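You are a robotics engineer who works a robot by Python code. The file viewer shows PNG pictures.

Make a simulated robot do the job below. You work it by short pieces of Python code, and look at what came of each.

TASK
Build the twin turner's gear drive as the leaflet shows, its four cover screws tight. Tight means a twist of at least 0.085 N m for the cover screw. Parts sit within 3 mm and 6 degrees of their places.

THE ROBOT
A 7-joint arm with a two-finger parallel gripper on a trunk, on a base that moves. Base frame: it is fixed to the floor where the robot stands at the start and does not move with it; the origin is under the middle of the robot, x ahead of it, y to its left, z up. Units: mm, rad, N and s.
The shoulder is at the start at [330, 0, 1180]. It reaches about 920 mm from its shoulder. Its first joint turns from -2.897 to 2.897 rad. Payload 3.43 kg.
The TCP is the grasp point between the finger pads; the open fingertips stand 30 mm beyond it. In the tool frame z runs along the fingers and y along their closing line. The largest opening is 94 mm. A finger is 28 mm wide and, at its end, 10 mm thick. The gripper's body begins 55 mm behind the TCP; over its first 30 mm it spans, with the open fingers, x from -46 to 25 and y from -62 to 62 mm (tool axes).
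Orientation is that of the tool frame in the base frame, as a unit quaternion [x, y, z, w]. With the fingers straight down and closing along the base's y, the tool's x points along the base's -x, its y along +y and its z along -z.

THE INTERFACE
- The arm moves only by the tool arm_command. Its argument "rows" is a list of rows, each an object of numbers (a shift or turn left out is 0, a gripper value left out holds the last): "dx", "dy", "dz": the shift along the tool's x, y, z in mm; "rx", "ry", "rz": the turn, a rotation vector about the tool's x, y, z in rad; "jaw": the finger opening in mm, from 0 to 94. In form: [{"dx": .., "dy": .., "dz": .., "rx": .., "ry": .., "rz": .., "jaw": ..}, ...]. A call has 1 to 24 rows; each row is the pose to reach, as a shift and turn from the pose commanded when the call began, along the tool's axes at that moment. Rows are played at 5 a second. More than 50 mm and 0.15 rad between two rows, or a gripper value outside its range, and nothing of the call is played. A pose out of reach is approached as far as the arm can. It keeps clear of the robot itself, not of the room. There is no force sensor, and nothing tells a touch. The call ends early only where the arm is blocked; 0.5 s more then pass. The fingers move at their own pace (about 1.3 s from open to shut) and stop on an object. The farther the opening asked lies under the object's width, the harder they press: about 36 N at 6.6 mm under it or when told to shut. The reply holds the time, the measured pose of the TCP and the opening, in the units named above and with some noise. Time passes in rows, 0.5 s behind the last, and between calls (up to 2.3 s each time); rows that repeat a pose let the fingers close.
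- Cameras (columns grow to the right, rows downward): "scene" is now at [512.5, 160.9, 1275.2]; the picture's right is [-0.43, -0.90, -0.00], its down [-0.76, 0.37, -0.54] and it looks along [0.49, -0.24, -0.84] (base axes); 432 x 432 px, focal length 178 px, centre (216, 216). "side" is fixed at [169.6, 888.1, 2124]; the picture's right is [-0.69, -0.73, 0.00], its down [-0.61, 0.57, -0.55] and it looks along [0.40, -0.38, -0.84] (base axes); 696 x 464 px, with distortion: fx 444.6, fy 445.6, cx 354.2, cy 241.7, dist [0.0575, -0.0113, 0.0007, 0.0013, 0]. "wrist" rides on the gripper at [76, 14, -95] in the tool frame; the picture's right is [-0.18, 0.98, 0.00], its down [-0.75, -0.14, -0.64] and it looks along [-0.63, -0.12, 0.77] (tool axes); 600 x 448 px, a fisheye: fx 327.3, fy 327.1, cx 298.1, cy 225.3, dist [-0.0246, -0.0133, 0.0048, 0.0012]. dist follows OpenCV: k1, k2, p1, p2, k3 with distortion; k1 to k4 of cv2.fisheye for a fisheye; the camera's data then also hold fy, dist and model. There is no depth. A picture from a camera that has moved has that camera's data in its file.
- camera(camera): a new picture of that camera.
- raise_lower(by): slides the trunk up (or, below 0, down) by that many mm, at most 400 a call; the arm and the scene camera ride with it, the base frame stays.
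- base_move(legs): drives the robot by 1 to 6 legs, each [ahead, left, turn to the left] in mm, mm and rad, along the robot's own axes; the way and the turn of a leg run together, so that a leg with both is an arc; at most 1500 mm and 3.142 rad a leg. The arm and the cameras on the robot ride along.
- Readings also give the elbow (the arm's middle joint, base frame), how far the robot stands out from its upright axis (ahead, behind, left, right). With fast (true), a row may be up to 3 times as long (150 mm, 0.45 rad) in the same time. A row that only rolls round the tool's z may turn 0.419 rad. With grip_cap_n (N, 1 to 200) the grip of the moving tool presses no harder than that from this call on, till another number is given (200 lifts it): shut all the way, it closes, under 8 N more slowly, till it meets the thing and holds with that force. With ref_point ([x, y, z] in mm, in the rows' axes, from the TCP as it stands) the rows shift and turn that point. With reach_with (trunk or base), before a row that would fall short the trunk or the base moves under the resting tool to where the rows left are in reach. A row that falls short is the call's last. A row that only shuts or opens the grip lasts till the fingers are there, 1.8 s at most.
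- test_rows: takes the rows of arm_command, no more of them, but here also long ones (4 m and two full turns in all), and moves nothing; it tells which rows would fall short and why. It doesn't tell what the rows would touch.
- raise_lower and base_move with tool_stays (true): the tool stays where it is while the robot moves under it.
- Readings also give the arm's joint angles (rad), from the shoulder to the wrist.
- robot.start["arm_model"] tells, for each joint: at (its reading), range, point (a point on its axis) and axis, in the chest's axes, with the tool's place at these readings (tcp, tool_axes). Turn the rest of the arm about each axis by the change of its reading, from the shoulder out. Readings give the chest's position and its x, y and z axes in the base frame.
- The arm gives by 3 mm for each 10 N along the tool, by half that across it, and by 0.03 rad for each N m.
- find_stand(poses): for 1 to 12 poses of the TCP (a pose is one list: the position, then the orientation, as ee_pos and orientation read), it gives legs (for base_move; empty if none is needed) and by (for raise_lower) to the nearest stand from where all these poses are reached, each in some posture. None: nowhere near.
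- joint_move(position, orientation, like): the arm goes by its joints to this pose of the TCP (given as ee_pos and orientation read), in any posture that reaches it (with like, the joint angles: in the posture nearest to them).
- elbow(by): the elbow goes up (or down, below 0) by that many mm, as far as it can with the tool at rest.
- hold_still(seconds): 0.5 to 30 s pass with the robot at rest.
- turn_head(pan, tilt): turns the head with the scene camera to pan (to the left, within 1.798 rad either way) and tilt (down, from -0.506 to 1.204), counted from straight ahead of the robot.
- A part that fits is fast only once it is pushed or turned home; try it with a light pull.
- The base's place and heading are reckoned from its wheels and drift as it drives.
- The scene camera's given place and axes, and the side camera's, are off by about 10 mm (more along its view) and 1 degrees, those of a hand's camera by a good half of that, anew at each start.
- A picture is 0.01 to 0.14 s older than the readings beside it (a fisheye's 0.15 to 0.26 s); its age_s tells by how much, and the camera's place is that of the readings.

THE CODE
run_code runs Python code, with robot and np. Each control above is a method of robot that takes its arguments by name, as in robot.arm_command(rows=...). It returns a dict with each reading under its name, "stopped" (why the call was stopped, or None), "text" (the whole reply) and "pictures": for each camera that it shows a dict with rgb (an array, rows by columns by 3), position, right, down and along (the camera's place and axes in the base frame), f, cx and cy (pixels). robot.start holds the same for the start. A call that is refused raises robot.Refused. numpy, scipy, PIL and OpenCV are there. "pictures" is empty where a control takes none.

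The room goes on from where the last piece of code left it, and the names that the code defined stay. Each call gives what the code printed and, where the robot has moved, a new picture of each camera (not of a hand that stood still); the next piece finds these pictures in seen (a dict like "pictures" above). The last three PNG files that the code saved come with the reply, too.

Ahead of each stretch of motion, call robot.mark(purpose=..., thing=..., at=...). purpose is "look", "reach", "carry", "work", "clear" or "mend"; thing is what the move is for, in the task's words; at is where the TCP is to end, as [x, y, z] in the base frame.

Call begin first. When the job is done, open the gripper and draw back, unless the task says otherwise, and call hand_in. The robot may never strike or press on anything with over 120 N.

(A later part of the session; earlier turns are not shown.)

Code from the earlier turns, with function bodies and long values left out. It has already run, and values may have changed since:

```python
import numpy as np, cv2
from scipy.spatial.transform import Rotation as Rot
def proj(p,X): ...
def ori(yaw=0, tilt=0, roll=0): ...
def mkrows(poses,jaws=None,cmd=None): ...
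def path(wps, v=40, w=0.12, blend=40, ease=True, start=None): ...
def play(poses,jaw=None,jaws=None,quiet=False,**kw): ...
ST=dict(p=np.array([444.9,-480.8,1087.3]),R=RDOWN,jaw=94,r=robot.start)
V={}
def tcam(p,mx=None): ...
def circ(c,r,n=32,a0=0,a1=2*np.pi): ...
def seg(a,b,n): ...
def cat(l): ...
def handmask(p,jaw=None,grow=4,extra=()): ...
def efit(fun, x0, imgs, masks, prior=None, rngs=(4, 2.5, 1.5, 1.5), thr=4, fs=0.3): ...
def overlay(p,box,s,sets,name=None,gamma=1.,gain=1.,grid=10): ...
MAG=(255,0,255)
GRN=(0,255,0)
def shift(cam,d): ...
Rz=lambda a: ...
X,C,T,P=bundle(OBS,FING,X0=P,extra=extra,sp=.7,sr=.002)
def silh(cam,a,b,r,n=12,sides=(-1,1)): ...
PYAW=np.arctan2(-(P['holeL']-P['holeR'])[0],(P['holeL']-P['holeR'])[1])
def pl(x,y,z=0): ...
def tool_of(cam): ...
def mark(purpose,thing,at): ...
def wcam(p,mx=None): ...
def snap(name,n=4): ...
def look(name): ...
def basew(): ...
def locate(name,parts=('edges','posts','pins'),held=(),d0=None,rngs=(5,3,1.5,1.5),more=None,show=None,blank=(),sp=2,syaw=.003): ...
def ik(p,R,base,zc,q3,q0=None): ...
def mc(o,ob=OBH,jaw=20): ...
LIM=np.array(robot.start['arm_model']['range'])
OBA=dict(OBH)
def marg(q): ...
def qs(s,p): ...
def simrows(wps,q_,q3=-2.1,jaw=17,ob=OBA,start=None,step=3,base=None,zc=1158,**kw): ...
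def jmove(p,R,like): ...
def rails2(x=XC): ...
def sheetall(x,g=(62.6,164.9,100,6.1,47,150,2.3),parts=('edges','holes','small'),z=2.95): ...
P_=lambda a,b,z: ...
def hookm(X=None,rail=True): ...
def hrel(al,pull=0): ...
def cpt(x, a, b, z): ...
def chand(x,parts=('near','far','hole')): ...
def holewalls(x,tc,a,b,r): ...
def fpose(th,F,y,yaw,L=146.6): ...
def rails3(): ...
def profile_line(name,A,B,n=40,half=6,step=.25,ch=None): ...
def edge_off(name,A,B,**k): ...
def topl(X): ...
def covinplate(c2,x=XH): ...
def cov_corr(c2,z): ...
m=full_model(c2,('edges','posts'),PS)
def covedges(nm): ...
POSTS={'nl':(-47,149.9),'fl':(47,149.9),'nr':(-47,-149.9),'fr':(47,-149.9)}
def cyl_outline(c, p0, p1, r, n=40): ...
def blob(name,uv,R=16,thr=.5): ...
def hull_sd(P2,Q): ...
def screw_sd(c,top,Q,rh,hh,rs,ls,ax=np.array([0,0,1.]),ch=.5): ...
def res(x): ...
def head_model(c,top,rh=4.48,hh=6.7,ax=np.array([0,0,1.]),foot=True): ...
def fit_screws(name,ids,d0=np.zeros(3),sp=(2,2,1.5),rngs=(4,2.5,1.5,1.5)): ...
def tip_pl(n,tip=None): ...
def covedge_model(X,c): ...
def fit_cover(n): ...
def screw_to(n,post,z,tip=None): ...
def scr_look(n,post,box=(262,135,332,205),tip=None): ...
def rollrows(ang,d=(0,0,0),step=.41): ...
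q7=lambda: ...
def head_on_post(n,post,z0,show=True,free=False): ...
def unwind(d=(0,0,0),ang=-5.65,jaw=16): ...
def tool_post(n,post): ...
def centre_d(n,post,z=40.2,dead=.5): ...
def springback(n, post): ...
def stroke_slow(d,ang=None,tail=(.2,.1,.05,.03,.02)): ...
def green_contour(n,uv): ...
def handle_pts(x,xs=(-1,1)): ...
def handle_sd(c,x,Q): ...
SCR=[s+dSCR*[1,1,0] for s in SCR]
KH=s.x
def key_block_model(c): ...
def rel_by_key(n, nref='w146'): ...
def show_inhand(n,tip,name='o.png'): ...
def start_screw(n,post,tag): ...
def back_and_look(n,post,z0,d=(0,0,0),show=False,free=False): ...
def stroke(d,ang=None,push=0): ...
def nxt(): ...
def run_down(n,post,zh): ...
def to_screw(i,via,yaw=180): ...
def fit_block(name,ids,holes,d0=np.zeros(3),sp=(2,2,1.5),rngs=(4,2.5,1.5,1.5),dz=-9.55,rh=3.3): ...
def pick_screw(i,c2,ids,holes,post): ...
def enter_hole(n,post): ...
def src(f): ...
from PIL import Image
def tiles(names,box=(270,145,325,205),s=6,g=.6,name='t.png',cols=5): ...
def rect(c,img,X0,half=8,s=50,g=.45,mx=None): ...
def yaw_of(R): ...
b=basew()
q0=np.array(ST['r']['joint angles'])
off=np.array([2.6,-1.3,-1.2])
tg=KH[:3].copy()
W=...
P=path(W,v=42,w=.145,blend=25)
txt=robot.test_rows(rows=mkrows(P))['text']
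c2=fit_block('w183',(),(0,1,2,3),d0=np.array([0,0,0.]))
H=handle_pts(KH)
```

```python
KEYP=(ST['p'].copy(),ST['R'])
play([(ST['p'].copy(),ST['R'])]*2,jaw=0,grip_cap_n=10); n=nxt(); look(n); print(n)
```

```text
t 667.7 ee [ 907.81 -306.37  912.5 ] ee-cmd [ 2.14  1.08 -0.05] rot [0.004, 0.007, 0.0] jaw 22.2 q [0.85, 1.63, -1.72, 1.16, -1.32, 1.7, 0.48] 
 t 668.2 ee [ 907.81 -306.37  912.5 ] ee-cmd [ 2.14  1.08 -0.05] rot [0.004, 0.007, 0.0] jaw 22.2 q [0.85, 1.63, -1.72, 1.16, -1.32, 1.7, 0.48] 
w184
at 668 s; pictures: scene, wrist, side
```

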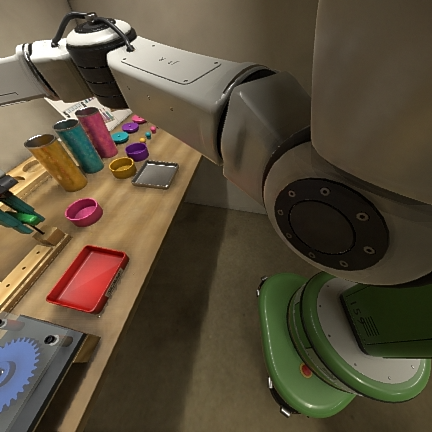

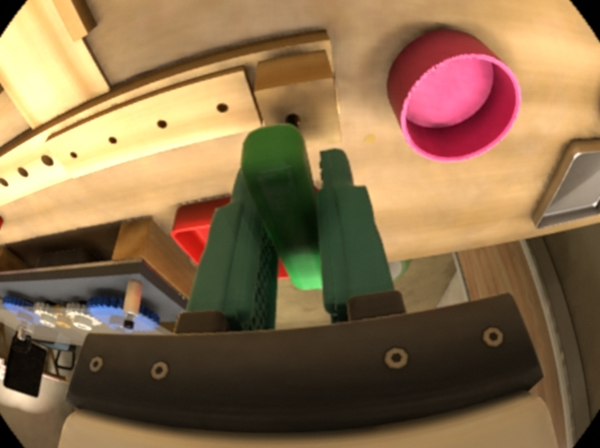

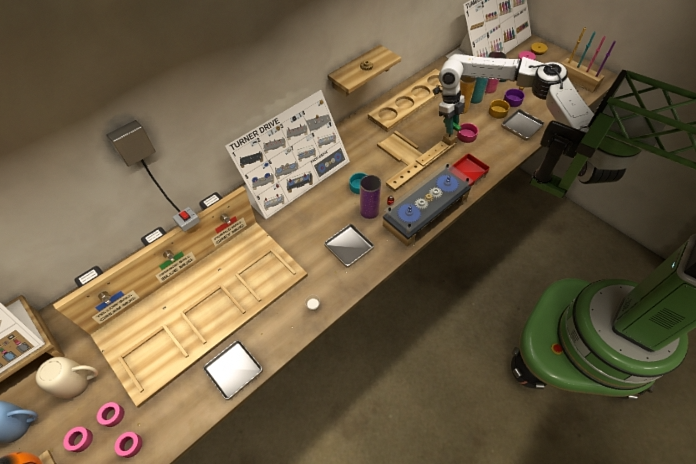

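```python
snap('w184s',12); tc=tcam(V['w184s'])
pad=lambda y:np.array([[x,y,z] for x in np.linspace(-14,14,15) for z in(-20,0,30.9)]+[[x,y,z] for x in(-14,14) for z in np.linspace(-40,30.9,30)])
overlay(tc,(200,110,400,330),5,[(proj(tc,pad(-11.1)),MAG),(proj(tc,pad(11.1)),GRN)],name='o.png',grid=20,gamma=.55)
print(ST['r']['text'])
```

```text
time: 668.2
ee_pos: [925.3, -265.4, 912.5]
orientation: [0.991, 0.028, -0.134, 0.002]
grip_width: 22.2
joint angles: [0.853, 1.634, -1.719, 1.157, -1.323, 1.695, 0.485]
elbow: [710.9, -455.7, 1132.9]
trunk travel left (down, up): [-312.0, 298.0]
robot x, y, heading: [67.1, -353.1, 0.25]
stands out: [981.0, 450.0, 345.0, 334.0]
chest position: [385.4, -275.0, 1116.4]
chest axes: [[0.9694, 0.2455, -0.0002], [-0.2455, 0.9694, 0.0], [0.0002, 0.0, 1.0]]
head pan, tilt: [-1.548, 0.901]
at 668 s; pictures: o.png
```

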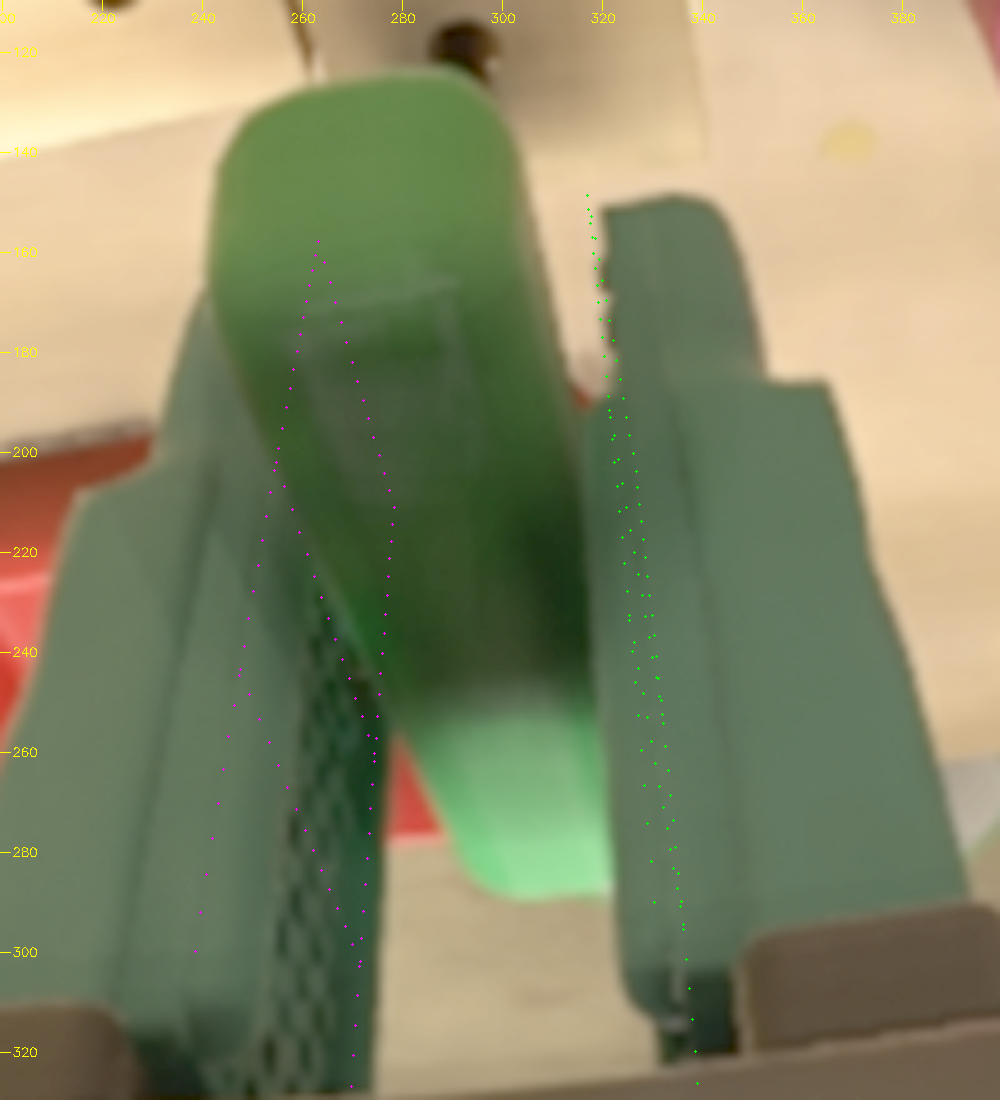

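```python
for x in (14,10): print(x,[(z,np.round(proj(tc,[[x,8.6,z]])[0],1).tolist()) for z in (-40,-35,-30,0,4,8,12,16)])
mark('carry','hex key',pl(*POSTS['fr'],44.4+92))
p0=ST['p'].copy(); R0=ST['R']
play([(p0+[0,0,z],R0) for z in(3,10,24,44,64,72)],jaw=0); n=nxt(); look(n); print(n)
tiles([n],box=(250,50,340,140),s=10,g=.6,cols=1)
```

```text
14 [(-40, [319.6, 291.3]), (-35, [318.8, 275.1]), (-30, [317.9, 260.2]), (0, [313.8, 192.7]), (4, [313.3, 185.9]), (8, [312.9, 179.6]), (12, [312.5, 173.6]), (16, [312.1, 167.9])]
10 [(-40, [321.9, 301.3]), (-35, [321.0, 285.4]), (-30, [320.1, 270.6]), (0, [315.7, 202.6]), (4, [315.2, 195.6]), (8, [314.8, 189.1]), (12, [314.3, 182.9]), (16, [313.9, 177.1])]
 t 669.8 ee [ 909.04 -307.64  980.6 ] ee-cmd [ 3.37 -0.19 -3.95] rot [0.005, 0.005, 0.0] jaw 22.2 q [0.85, 1.73, -1.67, 1.14, -1.26, 1.78, 0.48] 
 t 670.3 ee [ 908.84 -307.53  980.3 ] ee-cmd [ 3.17 -0.08 -4.25] rot [0.005, 0.005, -0.002] jaw 22.2 q [0.85, 1.73, -1.67, 1.14, -1.26, 1.78, 0.48] 
w185
at 670 s; pictures: scene, wrist, side, t.png
```

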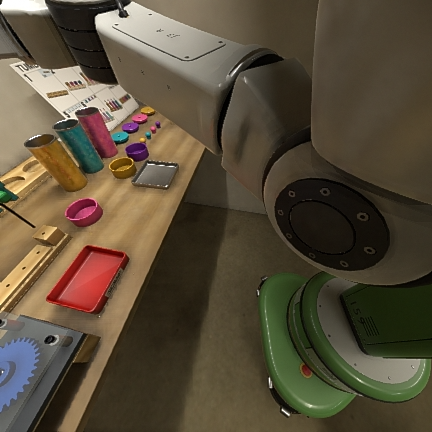

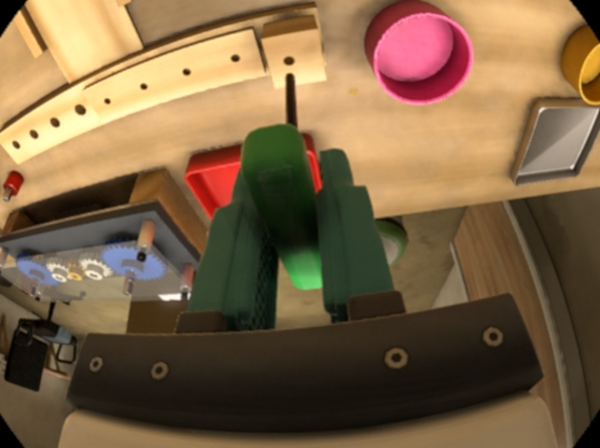

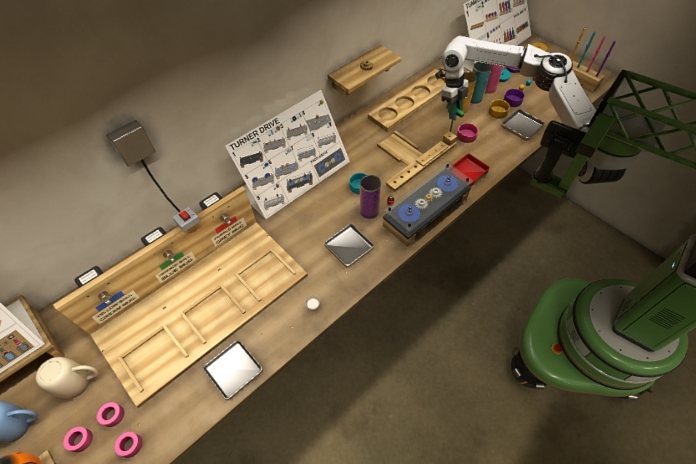

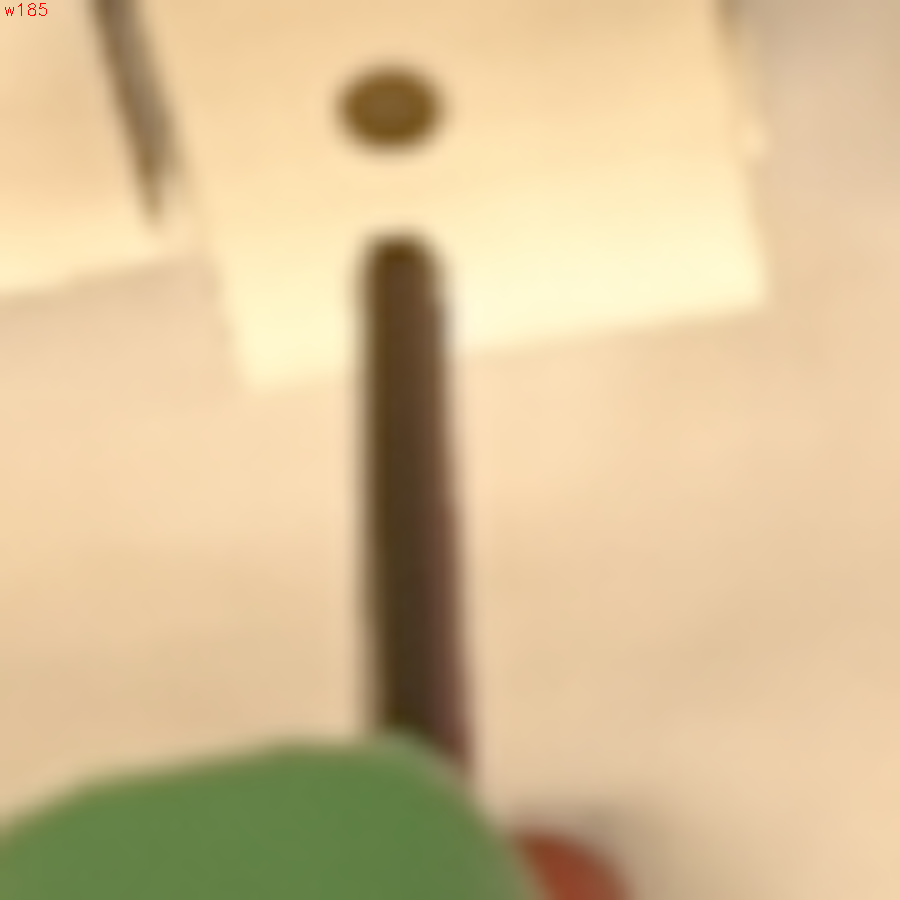

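```python
snap('w185s',12)
KHOLE=np.array([908.3,-309.1,848.5])
def fit_blk2(name,d0=np.zeros(3),key=True):
    c=wcam(V[name])
    def f(d):
        q=shift(c,np.r_[d,0,0,0]); return [(q,*cat([circ(SCR[i]+[0,0,-9.55],3.0,24) for i in range(4)]))]
    d,info=efit(f,np.array(d0,float),[V[name]['f32']],[handmask(V[name],grow=1)],prior=lambda d:(d-d0)/[1,1,.7],rngs=(4,2.5,1.5,1.5))
    print(name,'shift',np.round(d,2),info['n'],info['med'],np.round(info['sd'],2)); return shift(c,np.r_[d,0,0,0])
c184=fit_blk2('w184',np.array([-1,.3,.5])); c185=fit_blk2('w185s',np.array([-1,.3,.5])); c173=fit_blk2('w173',np.array([-1,.3,0]))
def fit_hole(c,name,X0,r=3.):
    x,info=efit(lambda x:[(c,*circ(X0+[x[0],x[1],0],x[2],32))],np.array([0,0,r]),[V[name]['f32']],[np.ones(V[name]['f32'].shape[:2],bool) if False else handmask(V[name],grow=1)],rngs=(3,2,1.5,1.5)); print(name,X0+[x[0],x[1],0],x[2],info['n'],info['med']); return x
fit_hole(c185,'w185s',KHOLE)
print(tool_of(c184)[0],tool_of(c185)[0])
tp,tR=tool_of(c184); a=tR.T@[0,0,-1]; cK=tR.T@(np.r_[KHOLE[:2],tp[2]]-tp); print('axis',a,np.degrees(np.arctan2(a[0],a[2])),'centre',cK)
tc=tcam(V['w185s'])
for L in (62,90,95,100,105): print(L,proj(tc,[cK+a*L])[0], proj(tc,circ(cK+a*L,2,24)[0])[:,1].min())
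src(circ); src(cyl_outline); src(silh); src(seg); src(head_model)
```

```text
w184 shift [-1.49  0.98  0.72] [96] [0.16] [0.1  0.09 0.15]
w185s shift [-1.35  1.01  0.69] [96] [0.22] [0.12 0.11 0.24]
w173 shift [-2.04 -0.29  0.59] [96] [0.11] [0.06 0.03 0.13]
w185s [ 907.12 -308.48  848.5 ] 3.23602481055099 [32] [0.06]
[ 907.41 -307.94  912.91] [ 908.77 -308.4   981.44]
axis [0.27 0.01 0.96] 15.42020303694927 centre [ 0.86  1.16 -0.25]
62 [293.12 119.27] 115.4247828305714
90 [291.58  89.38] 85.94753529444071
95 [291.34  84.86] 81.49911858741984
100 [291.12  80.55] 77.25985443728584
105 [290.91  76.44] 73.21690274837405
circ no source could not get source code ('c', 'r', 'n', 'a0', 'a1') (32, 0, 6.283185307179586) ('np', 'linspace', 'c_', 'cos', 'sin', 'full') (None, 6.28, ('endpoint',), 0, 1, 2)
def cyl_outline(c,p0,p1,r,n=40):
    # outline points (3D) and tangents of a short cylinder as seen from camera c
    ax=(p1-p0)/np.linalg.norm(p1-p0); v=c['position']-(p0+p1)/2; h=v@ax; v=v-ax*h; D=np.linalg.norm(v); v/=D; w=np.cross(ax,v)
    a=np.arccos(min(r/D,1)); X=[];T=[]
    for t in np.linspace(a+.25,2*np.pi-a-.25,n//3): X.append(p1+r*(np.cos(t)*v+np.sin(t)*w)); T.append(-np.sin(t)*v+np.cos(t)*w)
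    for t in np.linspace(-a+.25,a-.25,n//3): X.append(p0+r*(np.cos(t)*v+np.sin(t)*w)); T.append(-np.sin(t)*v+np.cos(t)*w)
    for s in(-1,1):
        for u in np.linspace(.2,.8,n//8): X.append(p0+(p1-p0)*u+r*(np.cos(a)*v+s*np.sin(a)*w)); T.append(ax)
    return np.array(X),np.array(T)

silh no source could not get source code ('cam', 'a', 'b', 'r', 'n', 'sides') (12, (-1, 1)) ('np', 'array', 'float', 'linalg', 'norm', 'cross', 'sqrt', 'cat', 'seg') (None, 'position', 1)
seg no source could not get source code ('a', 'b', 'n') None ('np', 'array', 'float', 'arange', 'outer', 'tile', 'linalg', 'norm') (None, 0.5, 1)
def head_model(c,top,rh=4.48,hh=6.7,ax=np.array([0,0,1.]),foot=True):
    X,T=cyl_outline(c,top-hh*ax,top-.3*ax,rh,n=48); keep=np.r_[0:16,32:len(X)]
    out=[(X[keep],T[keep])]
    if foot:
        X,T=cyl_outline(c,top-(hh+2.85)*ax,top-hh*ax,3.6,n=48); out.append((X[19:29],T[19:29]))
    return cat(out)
at 670 s; pictures: none, as the robot has not moved
```

```python
KHOLE=np.array([907.2,-308.55,848.5])
aK=np.array([np.sin(np.radians(15.3)),0,np.cos(np.radians(15.3))]); eX=np.array([aK[2],0,-aK[0]]); eY=np.array([0,1.,0])
cK=tR.T@(np.r_[KHOLE[:2],tp[2]]-tp); print(cK)
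def key_model(tc,tip,top,r,end=True,u=(2.5,38),n=16):
    ax=(tip-top)/np.linalg.norm(tip-top); out=[silh(tc,tip-ax*u[0],tip-ax*u[1],r,n)]
    if end:
        X,T=cyl_outline(tc,tip,tip-ax*10,r*.9,n=36); out.append((X[15:21],T[15:21]))
    return cat(out)
def fit_key0(name):
    tc=tcam(V[name])
    f=lambda x:[(tc,*key_model(tc,cK+aK*x[0]+eY*x[1],cK+eY*x[2],x[3]))]
    x,info=efit(f,np.array([104,0,0,2.2]),[V[name]['f32']],[np.zeros_like(handmask(V[name]))|handmask(V[name])*False|MASK0],rngs=(3,2,1.5,1.2)); print(np.round(x,2),info['n'],info['med'],np.round(info['sd'],2))
    overlay(tc,(265,60,315,130),14,[(proj(tc,f(x)[0][1]),MAG)],name='o.png',grid=10,gamma=.7); return x
hm=handmask(V['w185s']); print(hm.dtype,hm.shape,hm[50,290],hm[400,300])
MASK0=np.full(hm.shape,hm[50,290])
xk=fit_key0('w185s')
```

```text
[-0.2   0.61  0.05]
bool (448, 600) False True
[108.     0.36  -1.17   2.51] [38] [0.1] [0.19 0.07 0.28 0.03]
at 670 s; pictures: o.png
```

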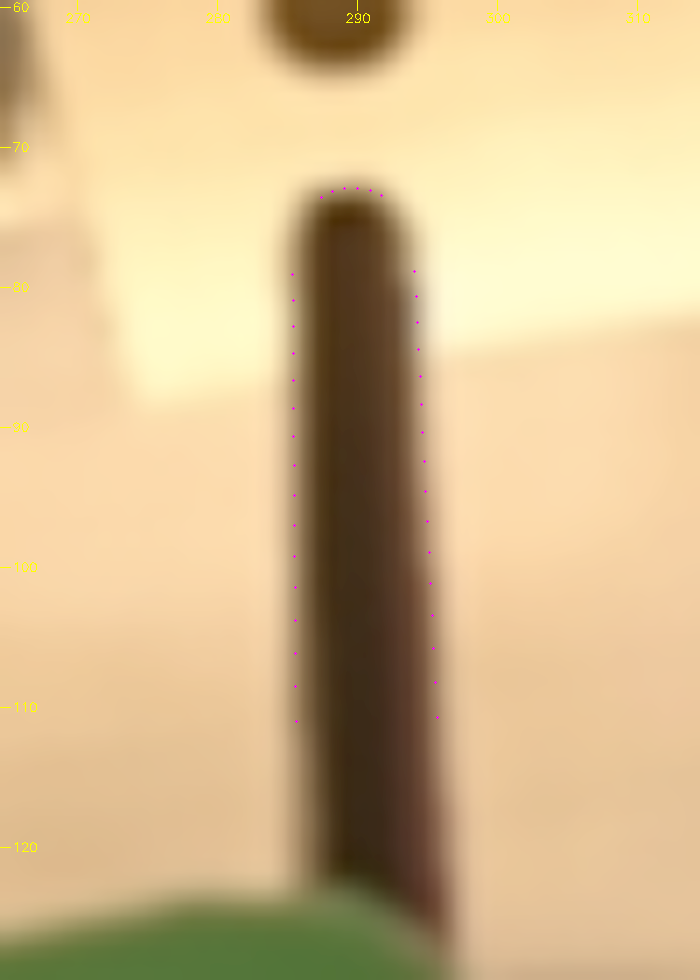

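```python
KT=cK+aK*xk[0]+eY*xk[1]; KTOP=cK+eY*xk[2]; axK=aK+eY*.009; axK/=np.linalg.norm(axK)
a15=np.array([np.sin(np.radians(15)),0,np.cos(np.radians(15))]); Rfix=Rot.from_rotvec(np.cross(axK,a15))
keyR=lambda y:ori(y,15)*Rfix
print(KT,keyR(30).apply(axK))
def keypose(tip,y): R=keyR(y); return (np.array(tip)-R.apply(KT),R)
cmd_tip=lambda:ST['p']+ST['R'].apply(KT)
KOFF=np.array([2.3,-.8,-2.3]); HT=44.4
def key_to(post,y0,y1,via=(),lift=0,h=6):
    tg=pl(*POSTS[post],HT+h)-KOFF; mark('carry','hex key',keypose(pl(*POSTS[post],HT-2),y1)[0])
    pts=([cmd_tip()+[0,0,lift]] if lift else [])+[np.array(v,float) for v in via]+[tg+[0,0,14],tg]
    s=np.r_[0,np.cumsum(np.linalg.norm(np.diff(pts[:-1] if lift else [cmd_tip()]+pts[:-1],axis=0),axis=1))]; s=s/s[-1]
    s=np.r_[s if lift else s[1:],1]
    P=path([keypose(p,y0+(y1-y0)*u) for p,u in zip(pts,s)],v=42,w=.145,blend=18)
    print(len(P),np.round([p+R.apply(KT) for p,R in P],0).tolist()); txt=robot.test_rows(rows=mkrows(P[:24]))['text']; print(txt)
    return P,'every row' in txt
print(cmd_tip())
P,ok=key_to('fr',180,262,via=[(880,-270,925),(830,-200,935)])
if ok: play(P,jaw=0); n=nxt(); look(n); print(n)
```

```text
[ 28.3    0.97 104.22] [-0.  0. -1.]
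[ 906.03 -308.42  876.55]
13 [[901.0, -301.0, 886.0], [892.0, -288.0, 903.0], [883.0, -274.0, 918.0], [872.0, -258.0, 927.0], [859.0, -240.0, 929.0], [846.0, -222.0, 932.0], [832.0, -204.0, 934.0], [819.0, -186.0, 933.0], [805.0, -168.0, 932.0], [791.0, -150.0, 930.0], [783.0, -139.0, 927.0], [781.0, -138.0, 916.0], [781.0, -138.0, 914.0]]
every row is in reach
 t 673.1 ee [ 785.4  -137.69 1018.5 ] ee-cmd [ 4.02 -0.34 -3.9 ] rot [0.007, 0.003, -0.002] jaw 22.2 q [0.64, 1.86, -1.58, 1.66, -1.33, 1.79, -0.22] 
 t 673.6 ee [ 785.41 -137.59 1018.6 ] ee-cmd [ 4.03 -0.24 -3.8 ] rot [0.007, 0.003, -0.005] jaw 22.2 q [0.64, 1.86, -1.58, 1.66, -1.33, 1.79, -0.22] 
w186
at 674 s; pictures: scene, wrist, side
```

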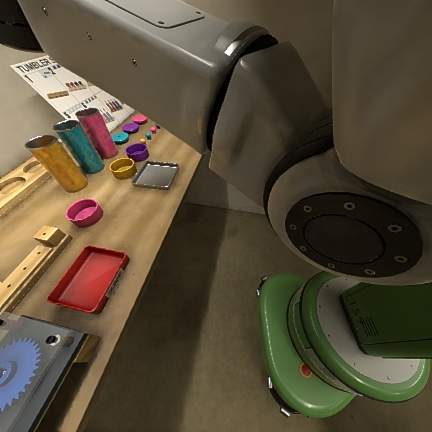

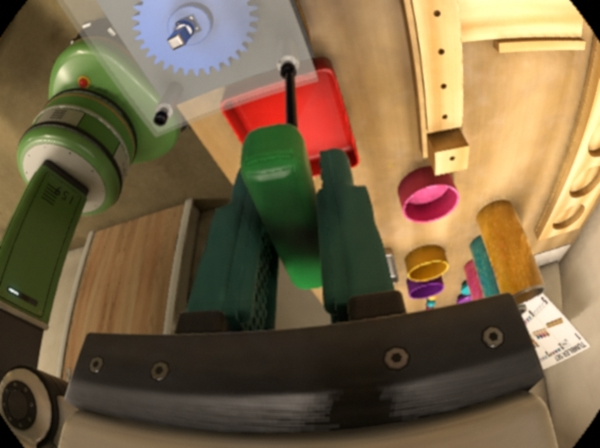

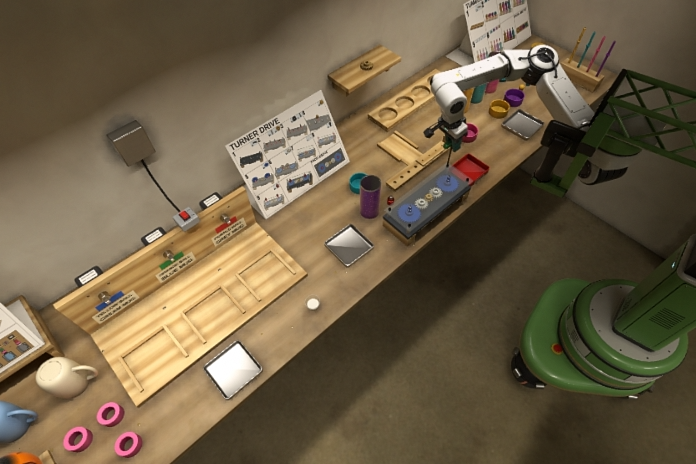

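```python
snap('w186s',10)
def keymask(name,grow=2):
    tc=tcam(V[name]); m=np.zeros((448,600),np.uint8)
    cv2.fillConvexPoly(m,cv2.convexHull(np.round(proj(tc,np.vstack([circ(KT,2.5,12),circ(KT-aK*50,2.5,12)]))).astype(np.int32)),1)
    cv2.fillConvexPoly(m,np.array([[241,135],[262,122],[296,121],[308,140],[335,290],[290,295],[238,175]],np.int32),1)
    return cv2.dilate(m,np.ones((2*grow+1,2*grow+1),np.uint8))>0
HELD=[np.vstack([circ(KT,3,12),circ(KT-aK*50,3,12)]), np.array([cK+eX*i*40+eY*j*9+aK*k*10 for i in(-1,1) for j in(-1,1) for k in(-1,1)])]
m=handmask(V['w186s'],extra=HELD); Image.fromarray((V['w186s']['f32']*(1-.6*m[...,None])).astype(np.uint8)).save('m.png')
locate('w186s',('edges','posts'),held=HELD,sp=2,syaw=.004,rngs=(3,2,1.5,1.5),show='o.png')
c2=C['w186s']; print('tip',tip_pl('w186s',KT)-np.r_[POSTS['fr'],HT])
tc=tcam(V['w186s'])
overlay(c2,(265,45,315,105),16,[(proj(c2,circ(pl(*POSTS['fr'],HT),4.25,32)[0]),GRN),(proj(c2,circ(pl(*POSTS['fr'],38.3),4.25,32)[0]),GRN),(proj(tc,key_model(tc,KT,KTOP,2.5)[0]),MAG)],name='t.png',grid=10,gamma=.55)
```

```text
Traceback (most recent call last):
  File "code318", line 8, in <module>
    m=handmask(V['w186s'],extra=HELD); Image.fromarray((V['w186s']['f32']*(1-.6*m[...,None])).astype(np.uint8)).save('m.png')
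TypeError: handmask.<locals>.box() takes 3 positional arguments but 4 were given
at 674 s; pictures: none, as the robot has not moved
```

```python
HELD=[((0,40),(-9.5,9.5),(-20,9)),((-40,0),(-9.5,9.5),(-9,20))]+[((KT[0]-d*.27-3.5,KT[0]-d*.27+3.5),(-2,3.5),(KT[2]-d-5,KT[2]-d+1)) for d in range(0,56,5)]
m=handmask(V['w186s'],extra=HELD); Image.fromarray((V['w186s']['f32']*(1-.6*m[...,None])).astype(np.uint8)).save('m.png')
locate('w186s',('edges','posts'),held=HELD,sp=2,syaw=.004,rngs=(3,2,1.5,1.5),show='o.png')
c2=C['w186s']; print('tip',tip_pl('w186s',KT)-np.r_[POSTS['fr'],HT])
tc=tcam(V['w186s'])
overlay(c2,(265,45,315,105),16,[(proj(c2,circ(pl(*POSTS['fr'],HT),4.25,32)[0]),GRN),(proj(c2,circ(pl(*POSTS['fr'],38.3),4.25,32)[0]),GRN),(proj(tc,key_model(tc,KT,KTOP,2.5)[0]),MAG)],name='t.png',grid=10,gamma=.55)
```

```text
w186s located: shift [1.15 1.36 5.35] [-0.0019, 0.001, -0.0004] n [75] med [0.17] sd [0.46 0.48 0.32] tool-cmd [6.86 0.3  1.26]
tip [4.24 1.9  9.57]
at 674 s; pictures: m.png, o.png, t.png
```

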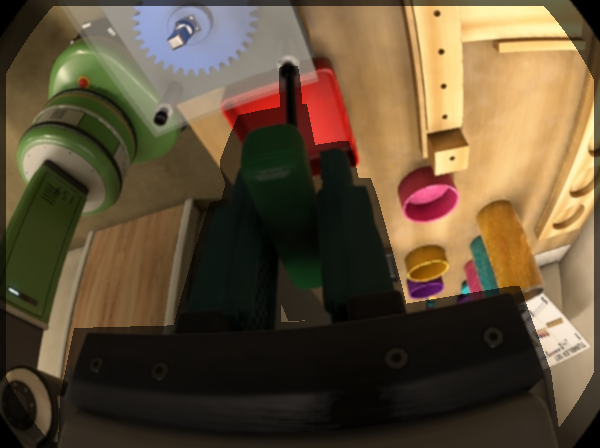

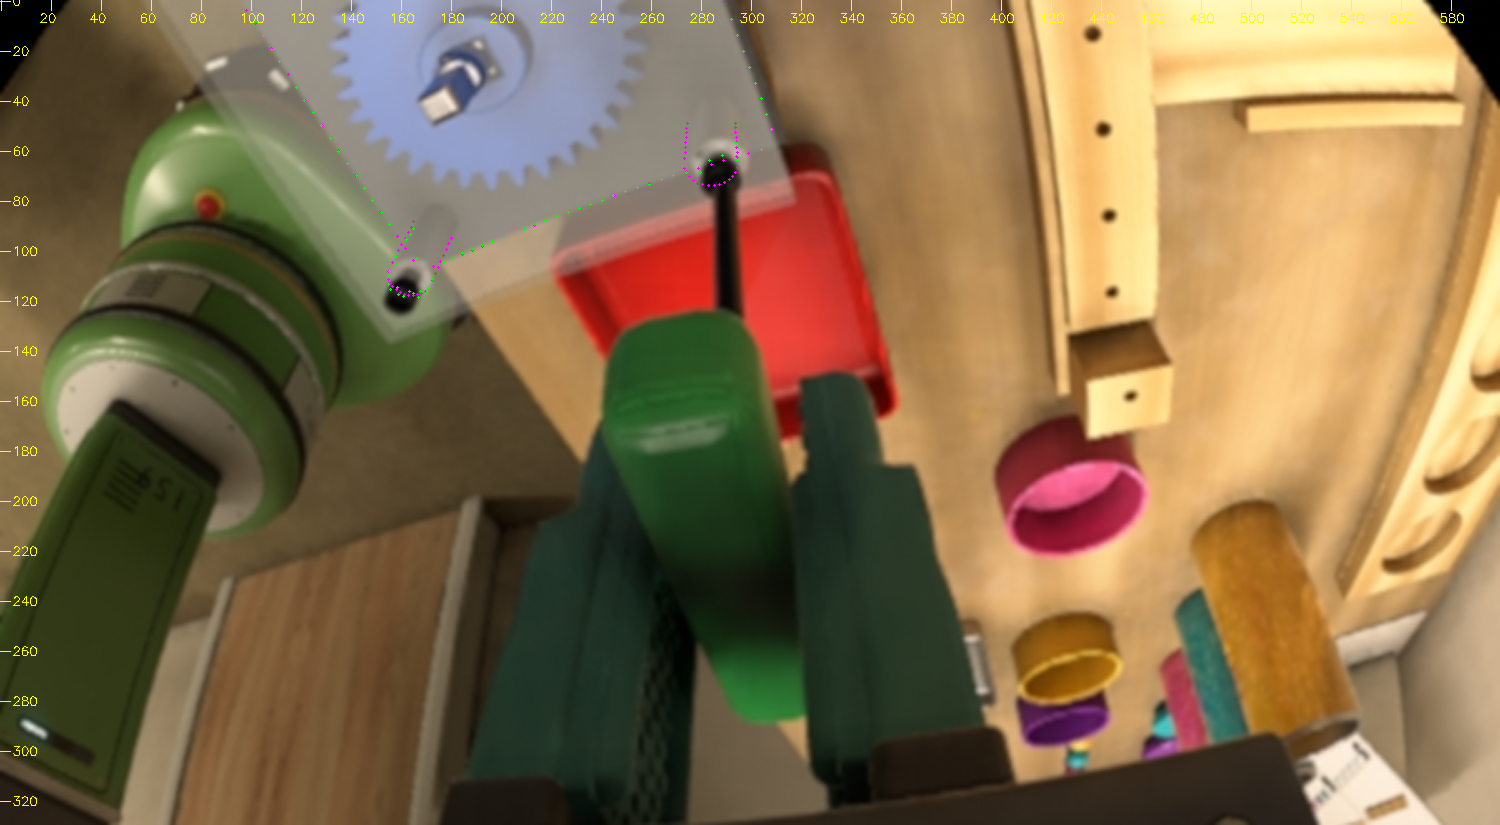

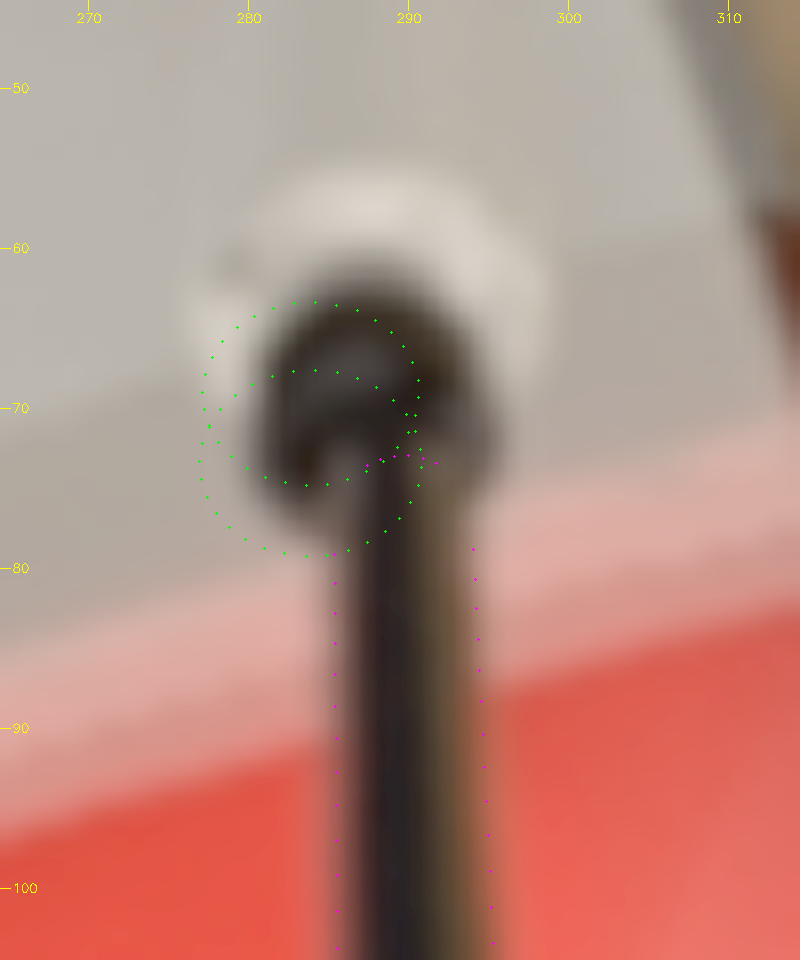

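```python
HZ=dict(fr=44.4,nr=44.5,nl=44.8,fl=44.8)
def head_full(c,k,r=4.35):
    b=pl(*POSTS[k],0); return cyl_outline(c,b+[0,0,HZ[k]-6.1],b+[0,0,HZ[k]-.3],r,n=60)
def inview(c,X,m=12):
    uv=proj(c,[X])[0]; d=(X-c['position'])@np.array(c['along'])/np.linalg.norm(X-c['position']); return d>.5 and m<uv[0]<600-m and m<uv[1]<320
def key_look(n,post,show=True,holes=True,d0=np.zeros(3),sp=(1.2,1.2,.7)):
    c=wcam(V[n]); ks=[k for k in POSTS if inview(c,pl(*POSTS[k],42)) and np.linalg.norm(np.subtract(POSTS[k],POSTS[post]))<200]
    m=handmask(V[n],grow=1,extra=HELD[:2])|keymask(n,1); sg=np.r_[sp,.004,.004,.004]; x0=np.r_[d0,0,0,0]
    def f(x):
        q=shift(c,x); return [(q,*cat([head_full(q,k) for k in ks]))]
    x,info=efit(f,x0.copy(),[V[n]['f32']],[m],prior=lambda x:(x-x0)/sg,rngs=(4,2.5,1.5,1.5)); c2=C[n]=shift(c,x)
    t=tip_pl(n,KT)-np.r_[POSTS[post],HZ[post]]; tc=tcam(V[n]); tw=tool_of(c2); tw=tw[0]+tw[1]@KT
    print(n,ks,'shift',np.round(x[:3],2),np.round(x[3:],4).tolist(),info['n'],info['med'],'tip-head',np.round(t,2),'tip-cmd',np.round(tw-cmd_tip(),2),'jaw',ST['r']['grip_width'])
    if show: overlay(c2,(265,50,315,100),16,[(proj(c2,head_full(c2,post)[0]),GRN),(proj(c2,circ(pl(*POSTS[post],HZ[post]),3,16)[0]),GRN),(proj(tc,key_model(tc,KT,KTOP,2.5)[0]),MAG)],name='t.png',grid=10,gamma=.55)
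    return t
t=key_look('w186s','fr')
c2=C['w186s']; overlay(c2,(140,0,480,180),4,[(proj(c2,cat([head_full(c2,'nr')]+[circ(SCR[i]+[0,0,-9.55],3.0,24) for i in range(4)]+[circ(KHOLE,3.2,24)])[0]),GRN)],name='o.png',grid=20,gamma=.7)
```

```text
Traceback (most recent call last):
  File "code320", line 16, in <module>
    t=key_look('w186s','fr')
  File "code320", line 8, in key_look
    m=handmask(V[n],grow=1,extra=HELD[:2])|keymask(n,1); sg=np.r_[sp,.004,.004,.004]; x0=np.r_[d0,0,0,0]
                                           ~~~~~~~^^^^^
  File "code318", line 4, in keymask
    cv2.fillConvexPoly(m,cv2.convexHull(np.round(proj(tc,np.vstack([circ(KT,2.5,12),circ(KT-aK*50,2.5,12)]))).astype(np.int32)),1)
                         ~~~~~~~~~~~~~~^^^^^^^^^^^^^^^^^^^^^^^^^^^^^^^^^^^^^^^^^^^^^^^^^^^^^^^^^^^^^^^^^^^^^^^^^^^^^^^^^^^^^^^^
cv2.error: OpenCV(4.12.0) /io/opencv/modules/imgproc/src/convhull.cpp:143: error: (-215:Assertion failed) total >= 0 && (depth == CV_32F || depth == CV_32S) in function 'convexHull'
at 674 s; pictures: none, as the robot has not moved
```

```python
def keymask(name,grow=2):
    tc=tcam(V[name]); m=np.zeros((448,600),np.uint8)
    Q=np.ascontiguousarray(np.round(proj(tc,np.vstack([circ(KT,2.5,12)[0],circ(KT-aK*50,2.5,12)[0]]))).astype(np.int32))
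    cv2.fillConvexPoly(m,cv2.convexHull(Q),1)
    return cv2.dilate(m,np.ones((2*grow+1,2*grow+1),np.uint8))>0
t=key_look('w186s','fr')
c2=C['w186s']; overlay(c2,(140,0,480,180),4,[(proj(c2,cat([head_full(c2,'nr')]+[circ(SCR[i]+[0,0,-9.55],3.0,24) for i in range(4)]+[circ(KHOLE,3.2,24)])[0]),GRN)],name='o.png',grid=20,gamma=.7)
```

```text
w186s ['nr', 'fr'] shift [-1.09 -0.69  0.23] [-0.0021, 0.0044, -0.0029] [95] [0.14] tip-head [ 1.12 -0.27  4.76] tip-cmd [ 3.42 -1.08 -3.54] jaw 22.2
at 674 s; pictures: t.png, o.png
```

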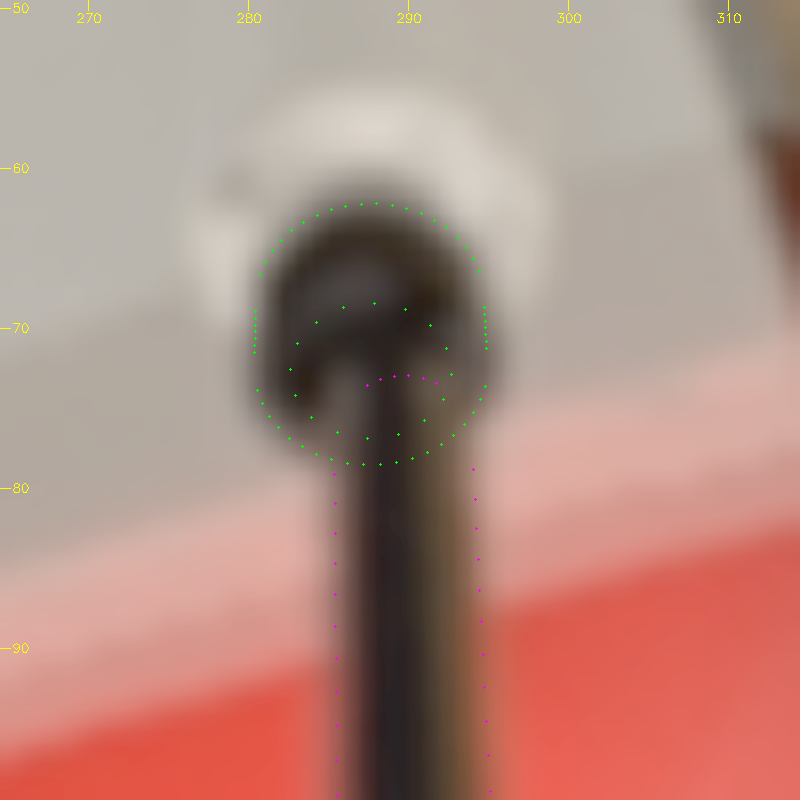

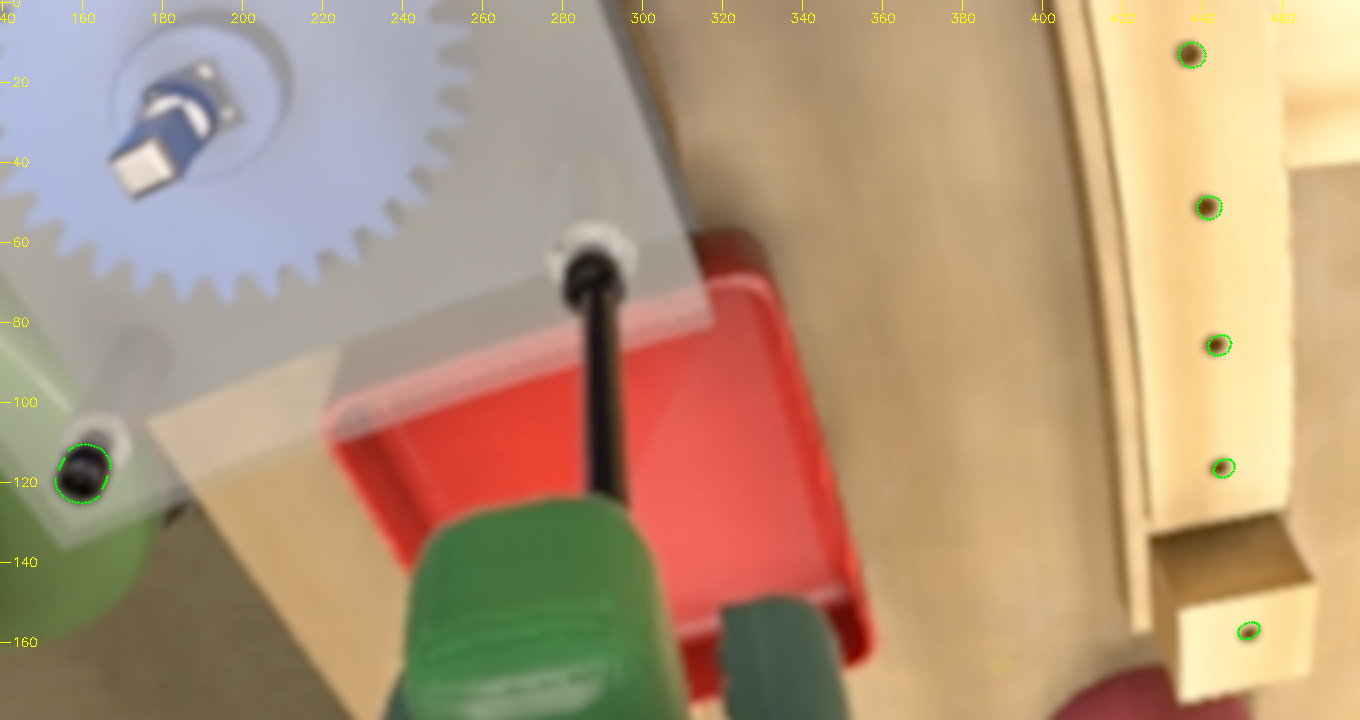

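```python
def key_yaw(): return yaw_of(ST['R']*Rfix.inv())
def key_down(t,y,depth=2.3,gain=1.):
    t0=cmd_tip(); y0=key_yaw(); y=y0+(y-y0+180)%360-180; d=-Rz(PYAW)@np.r_[t[:2]*gain,t[2]+depth]
    play([keypose(t0+[d[0],d[1],d[2]*s],y) for s in(.3,.6,.85,1)],jaw=0)
key_down(t,257); n=nxt(); snap(n,8); t=key_look(n,'fr')
```

```text
t 674.6 ee [ 782.11 -137.41 1012.2 ] ee-cmd [ 1.83 -0.34 -3.14] rot [0.003, 0.001, 0.003] jaw 22.2 q [0.63, 1.85, -1.6, 1.66, -1.32, 1.78, -0.14] 
w187 ['nr', 'fr'] shift [ 0.2  -0.35  1.67] [-0.0061, 0.008, -0.0053] [96] [0.14] tip-head [-1.05 -0.51  0.43] tip-cmd [ 2.36 -1.58 -0.81] jaw 22.2
at 675 s; pictures: scene, wrist, side, t.png
```

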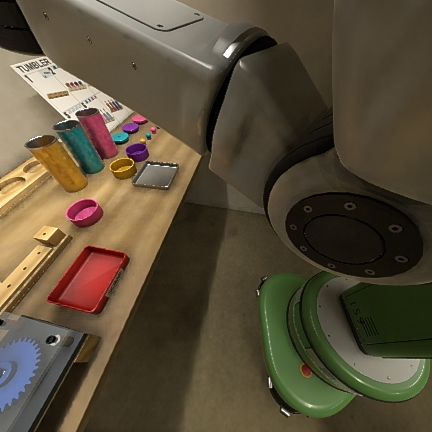

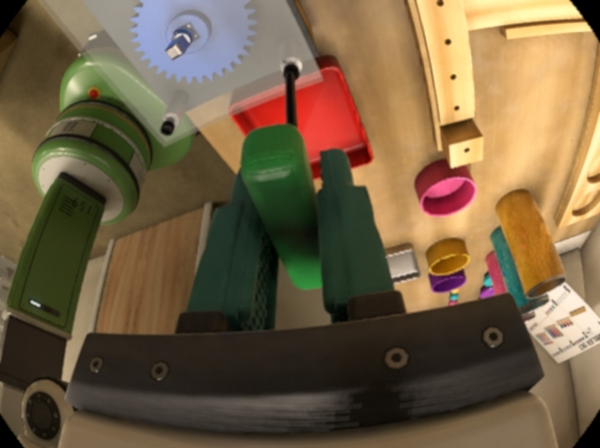

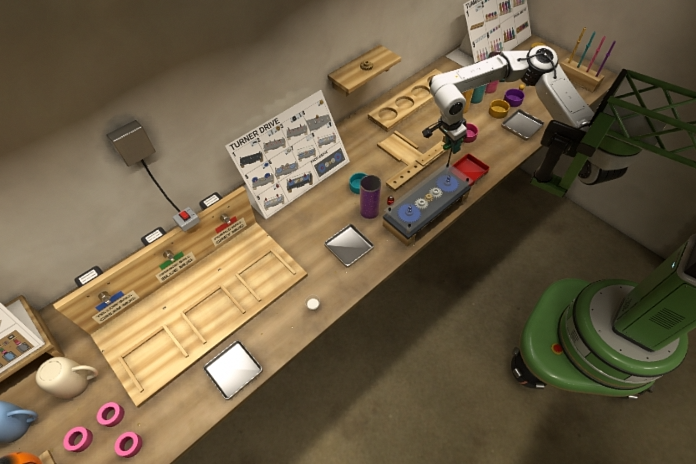

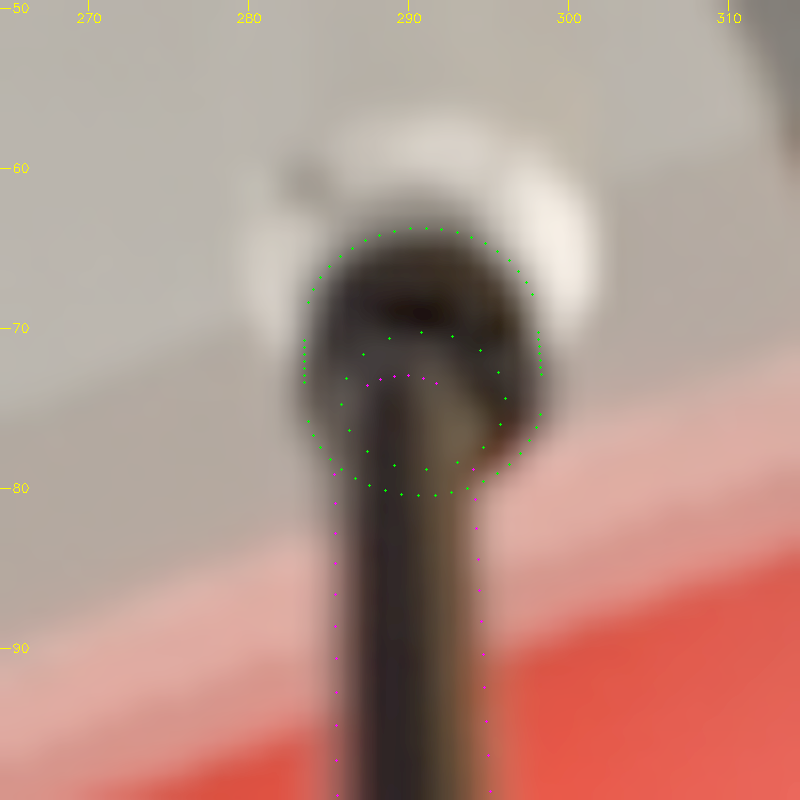

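```python
n=nxt(); look(n); snap(n,10); t=key_look(n,'fr'); c2=C[n]
overlay(c2,(140,0,500,180),4,[(proj(c2,cat([head_full(c2,'nr')]+[circ(SCR[i]+[0,0,-9.55],3.0,24) for i in range(4)]+[circ(KHOLE,3.2,24)])[0]),GRN)],name='o.png',grid=20,gamma=.7)
```

```text
t 675.1 ee [ 781.92 -137.3  1012.1 ] ee-cmd [ 1.64 -0.23 -3.24] rot [0.003, 0.001, 0.003] jaw 22.2 q [0.63, 1.85, -1.6, 1.66, -1.32, 1.78, -0.14] 
w188 ['nr', 'fr'] shift [-0.2  -0.56  0.76] [-0.0038, 0.0049, -0.0028] [95] [0.15] tip-head [-0.94 -0.31 -0.9 ] tip-cmd [ 2.47 -1.38 -2.13] jaw 22.2
at 675 s; pictures: scene, wrist, side, t.png, o.png
```

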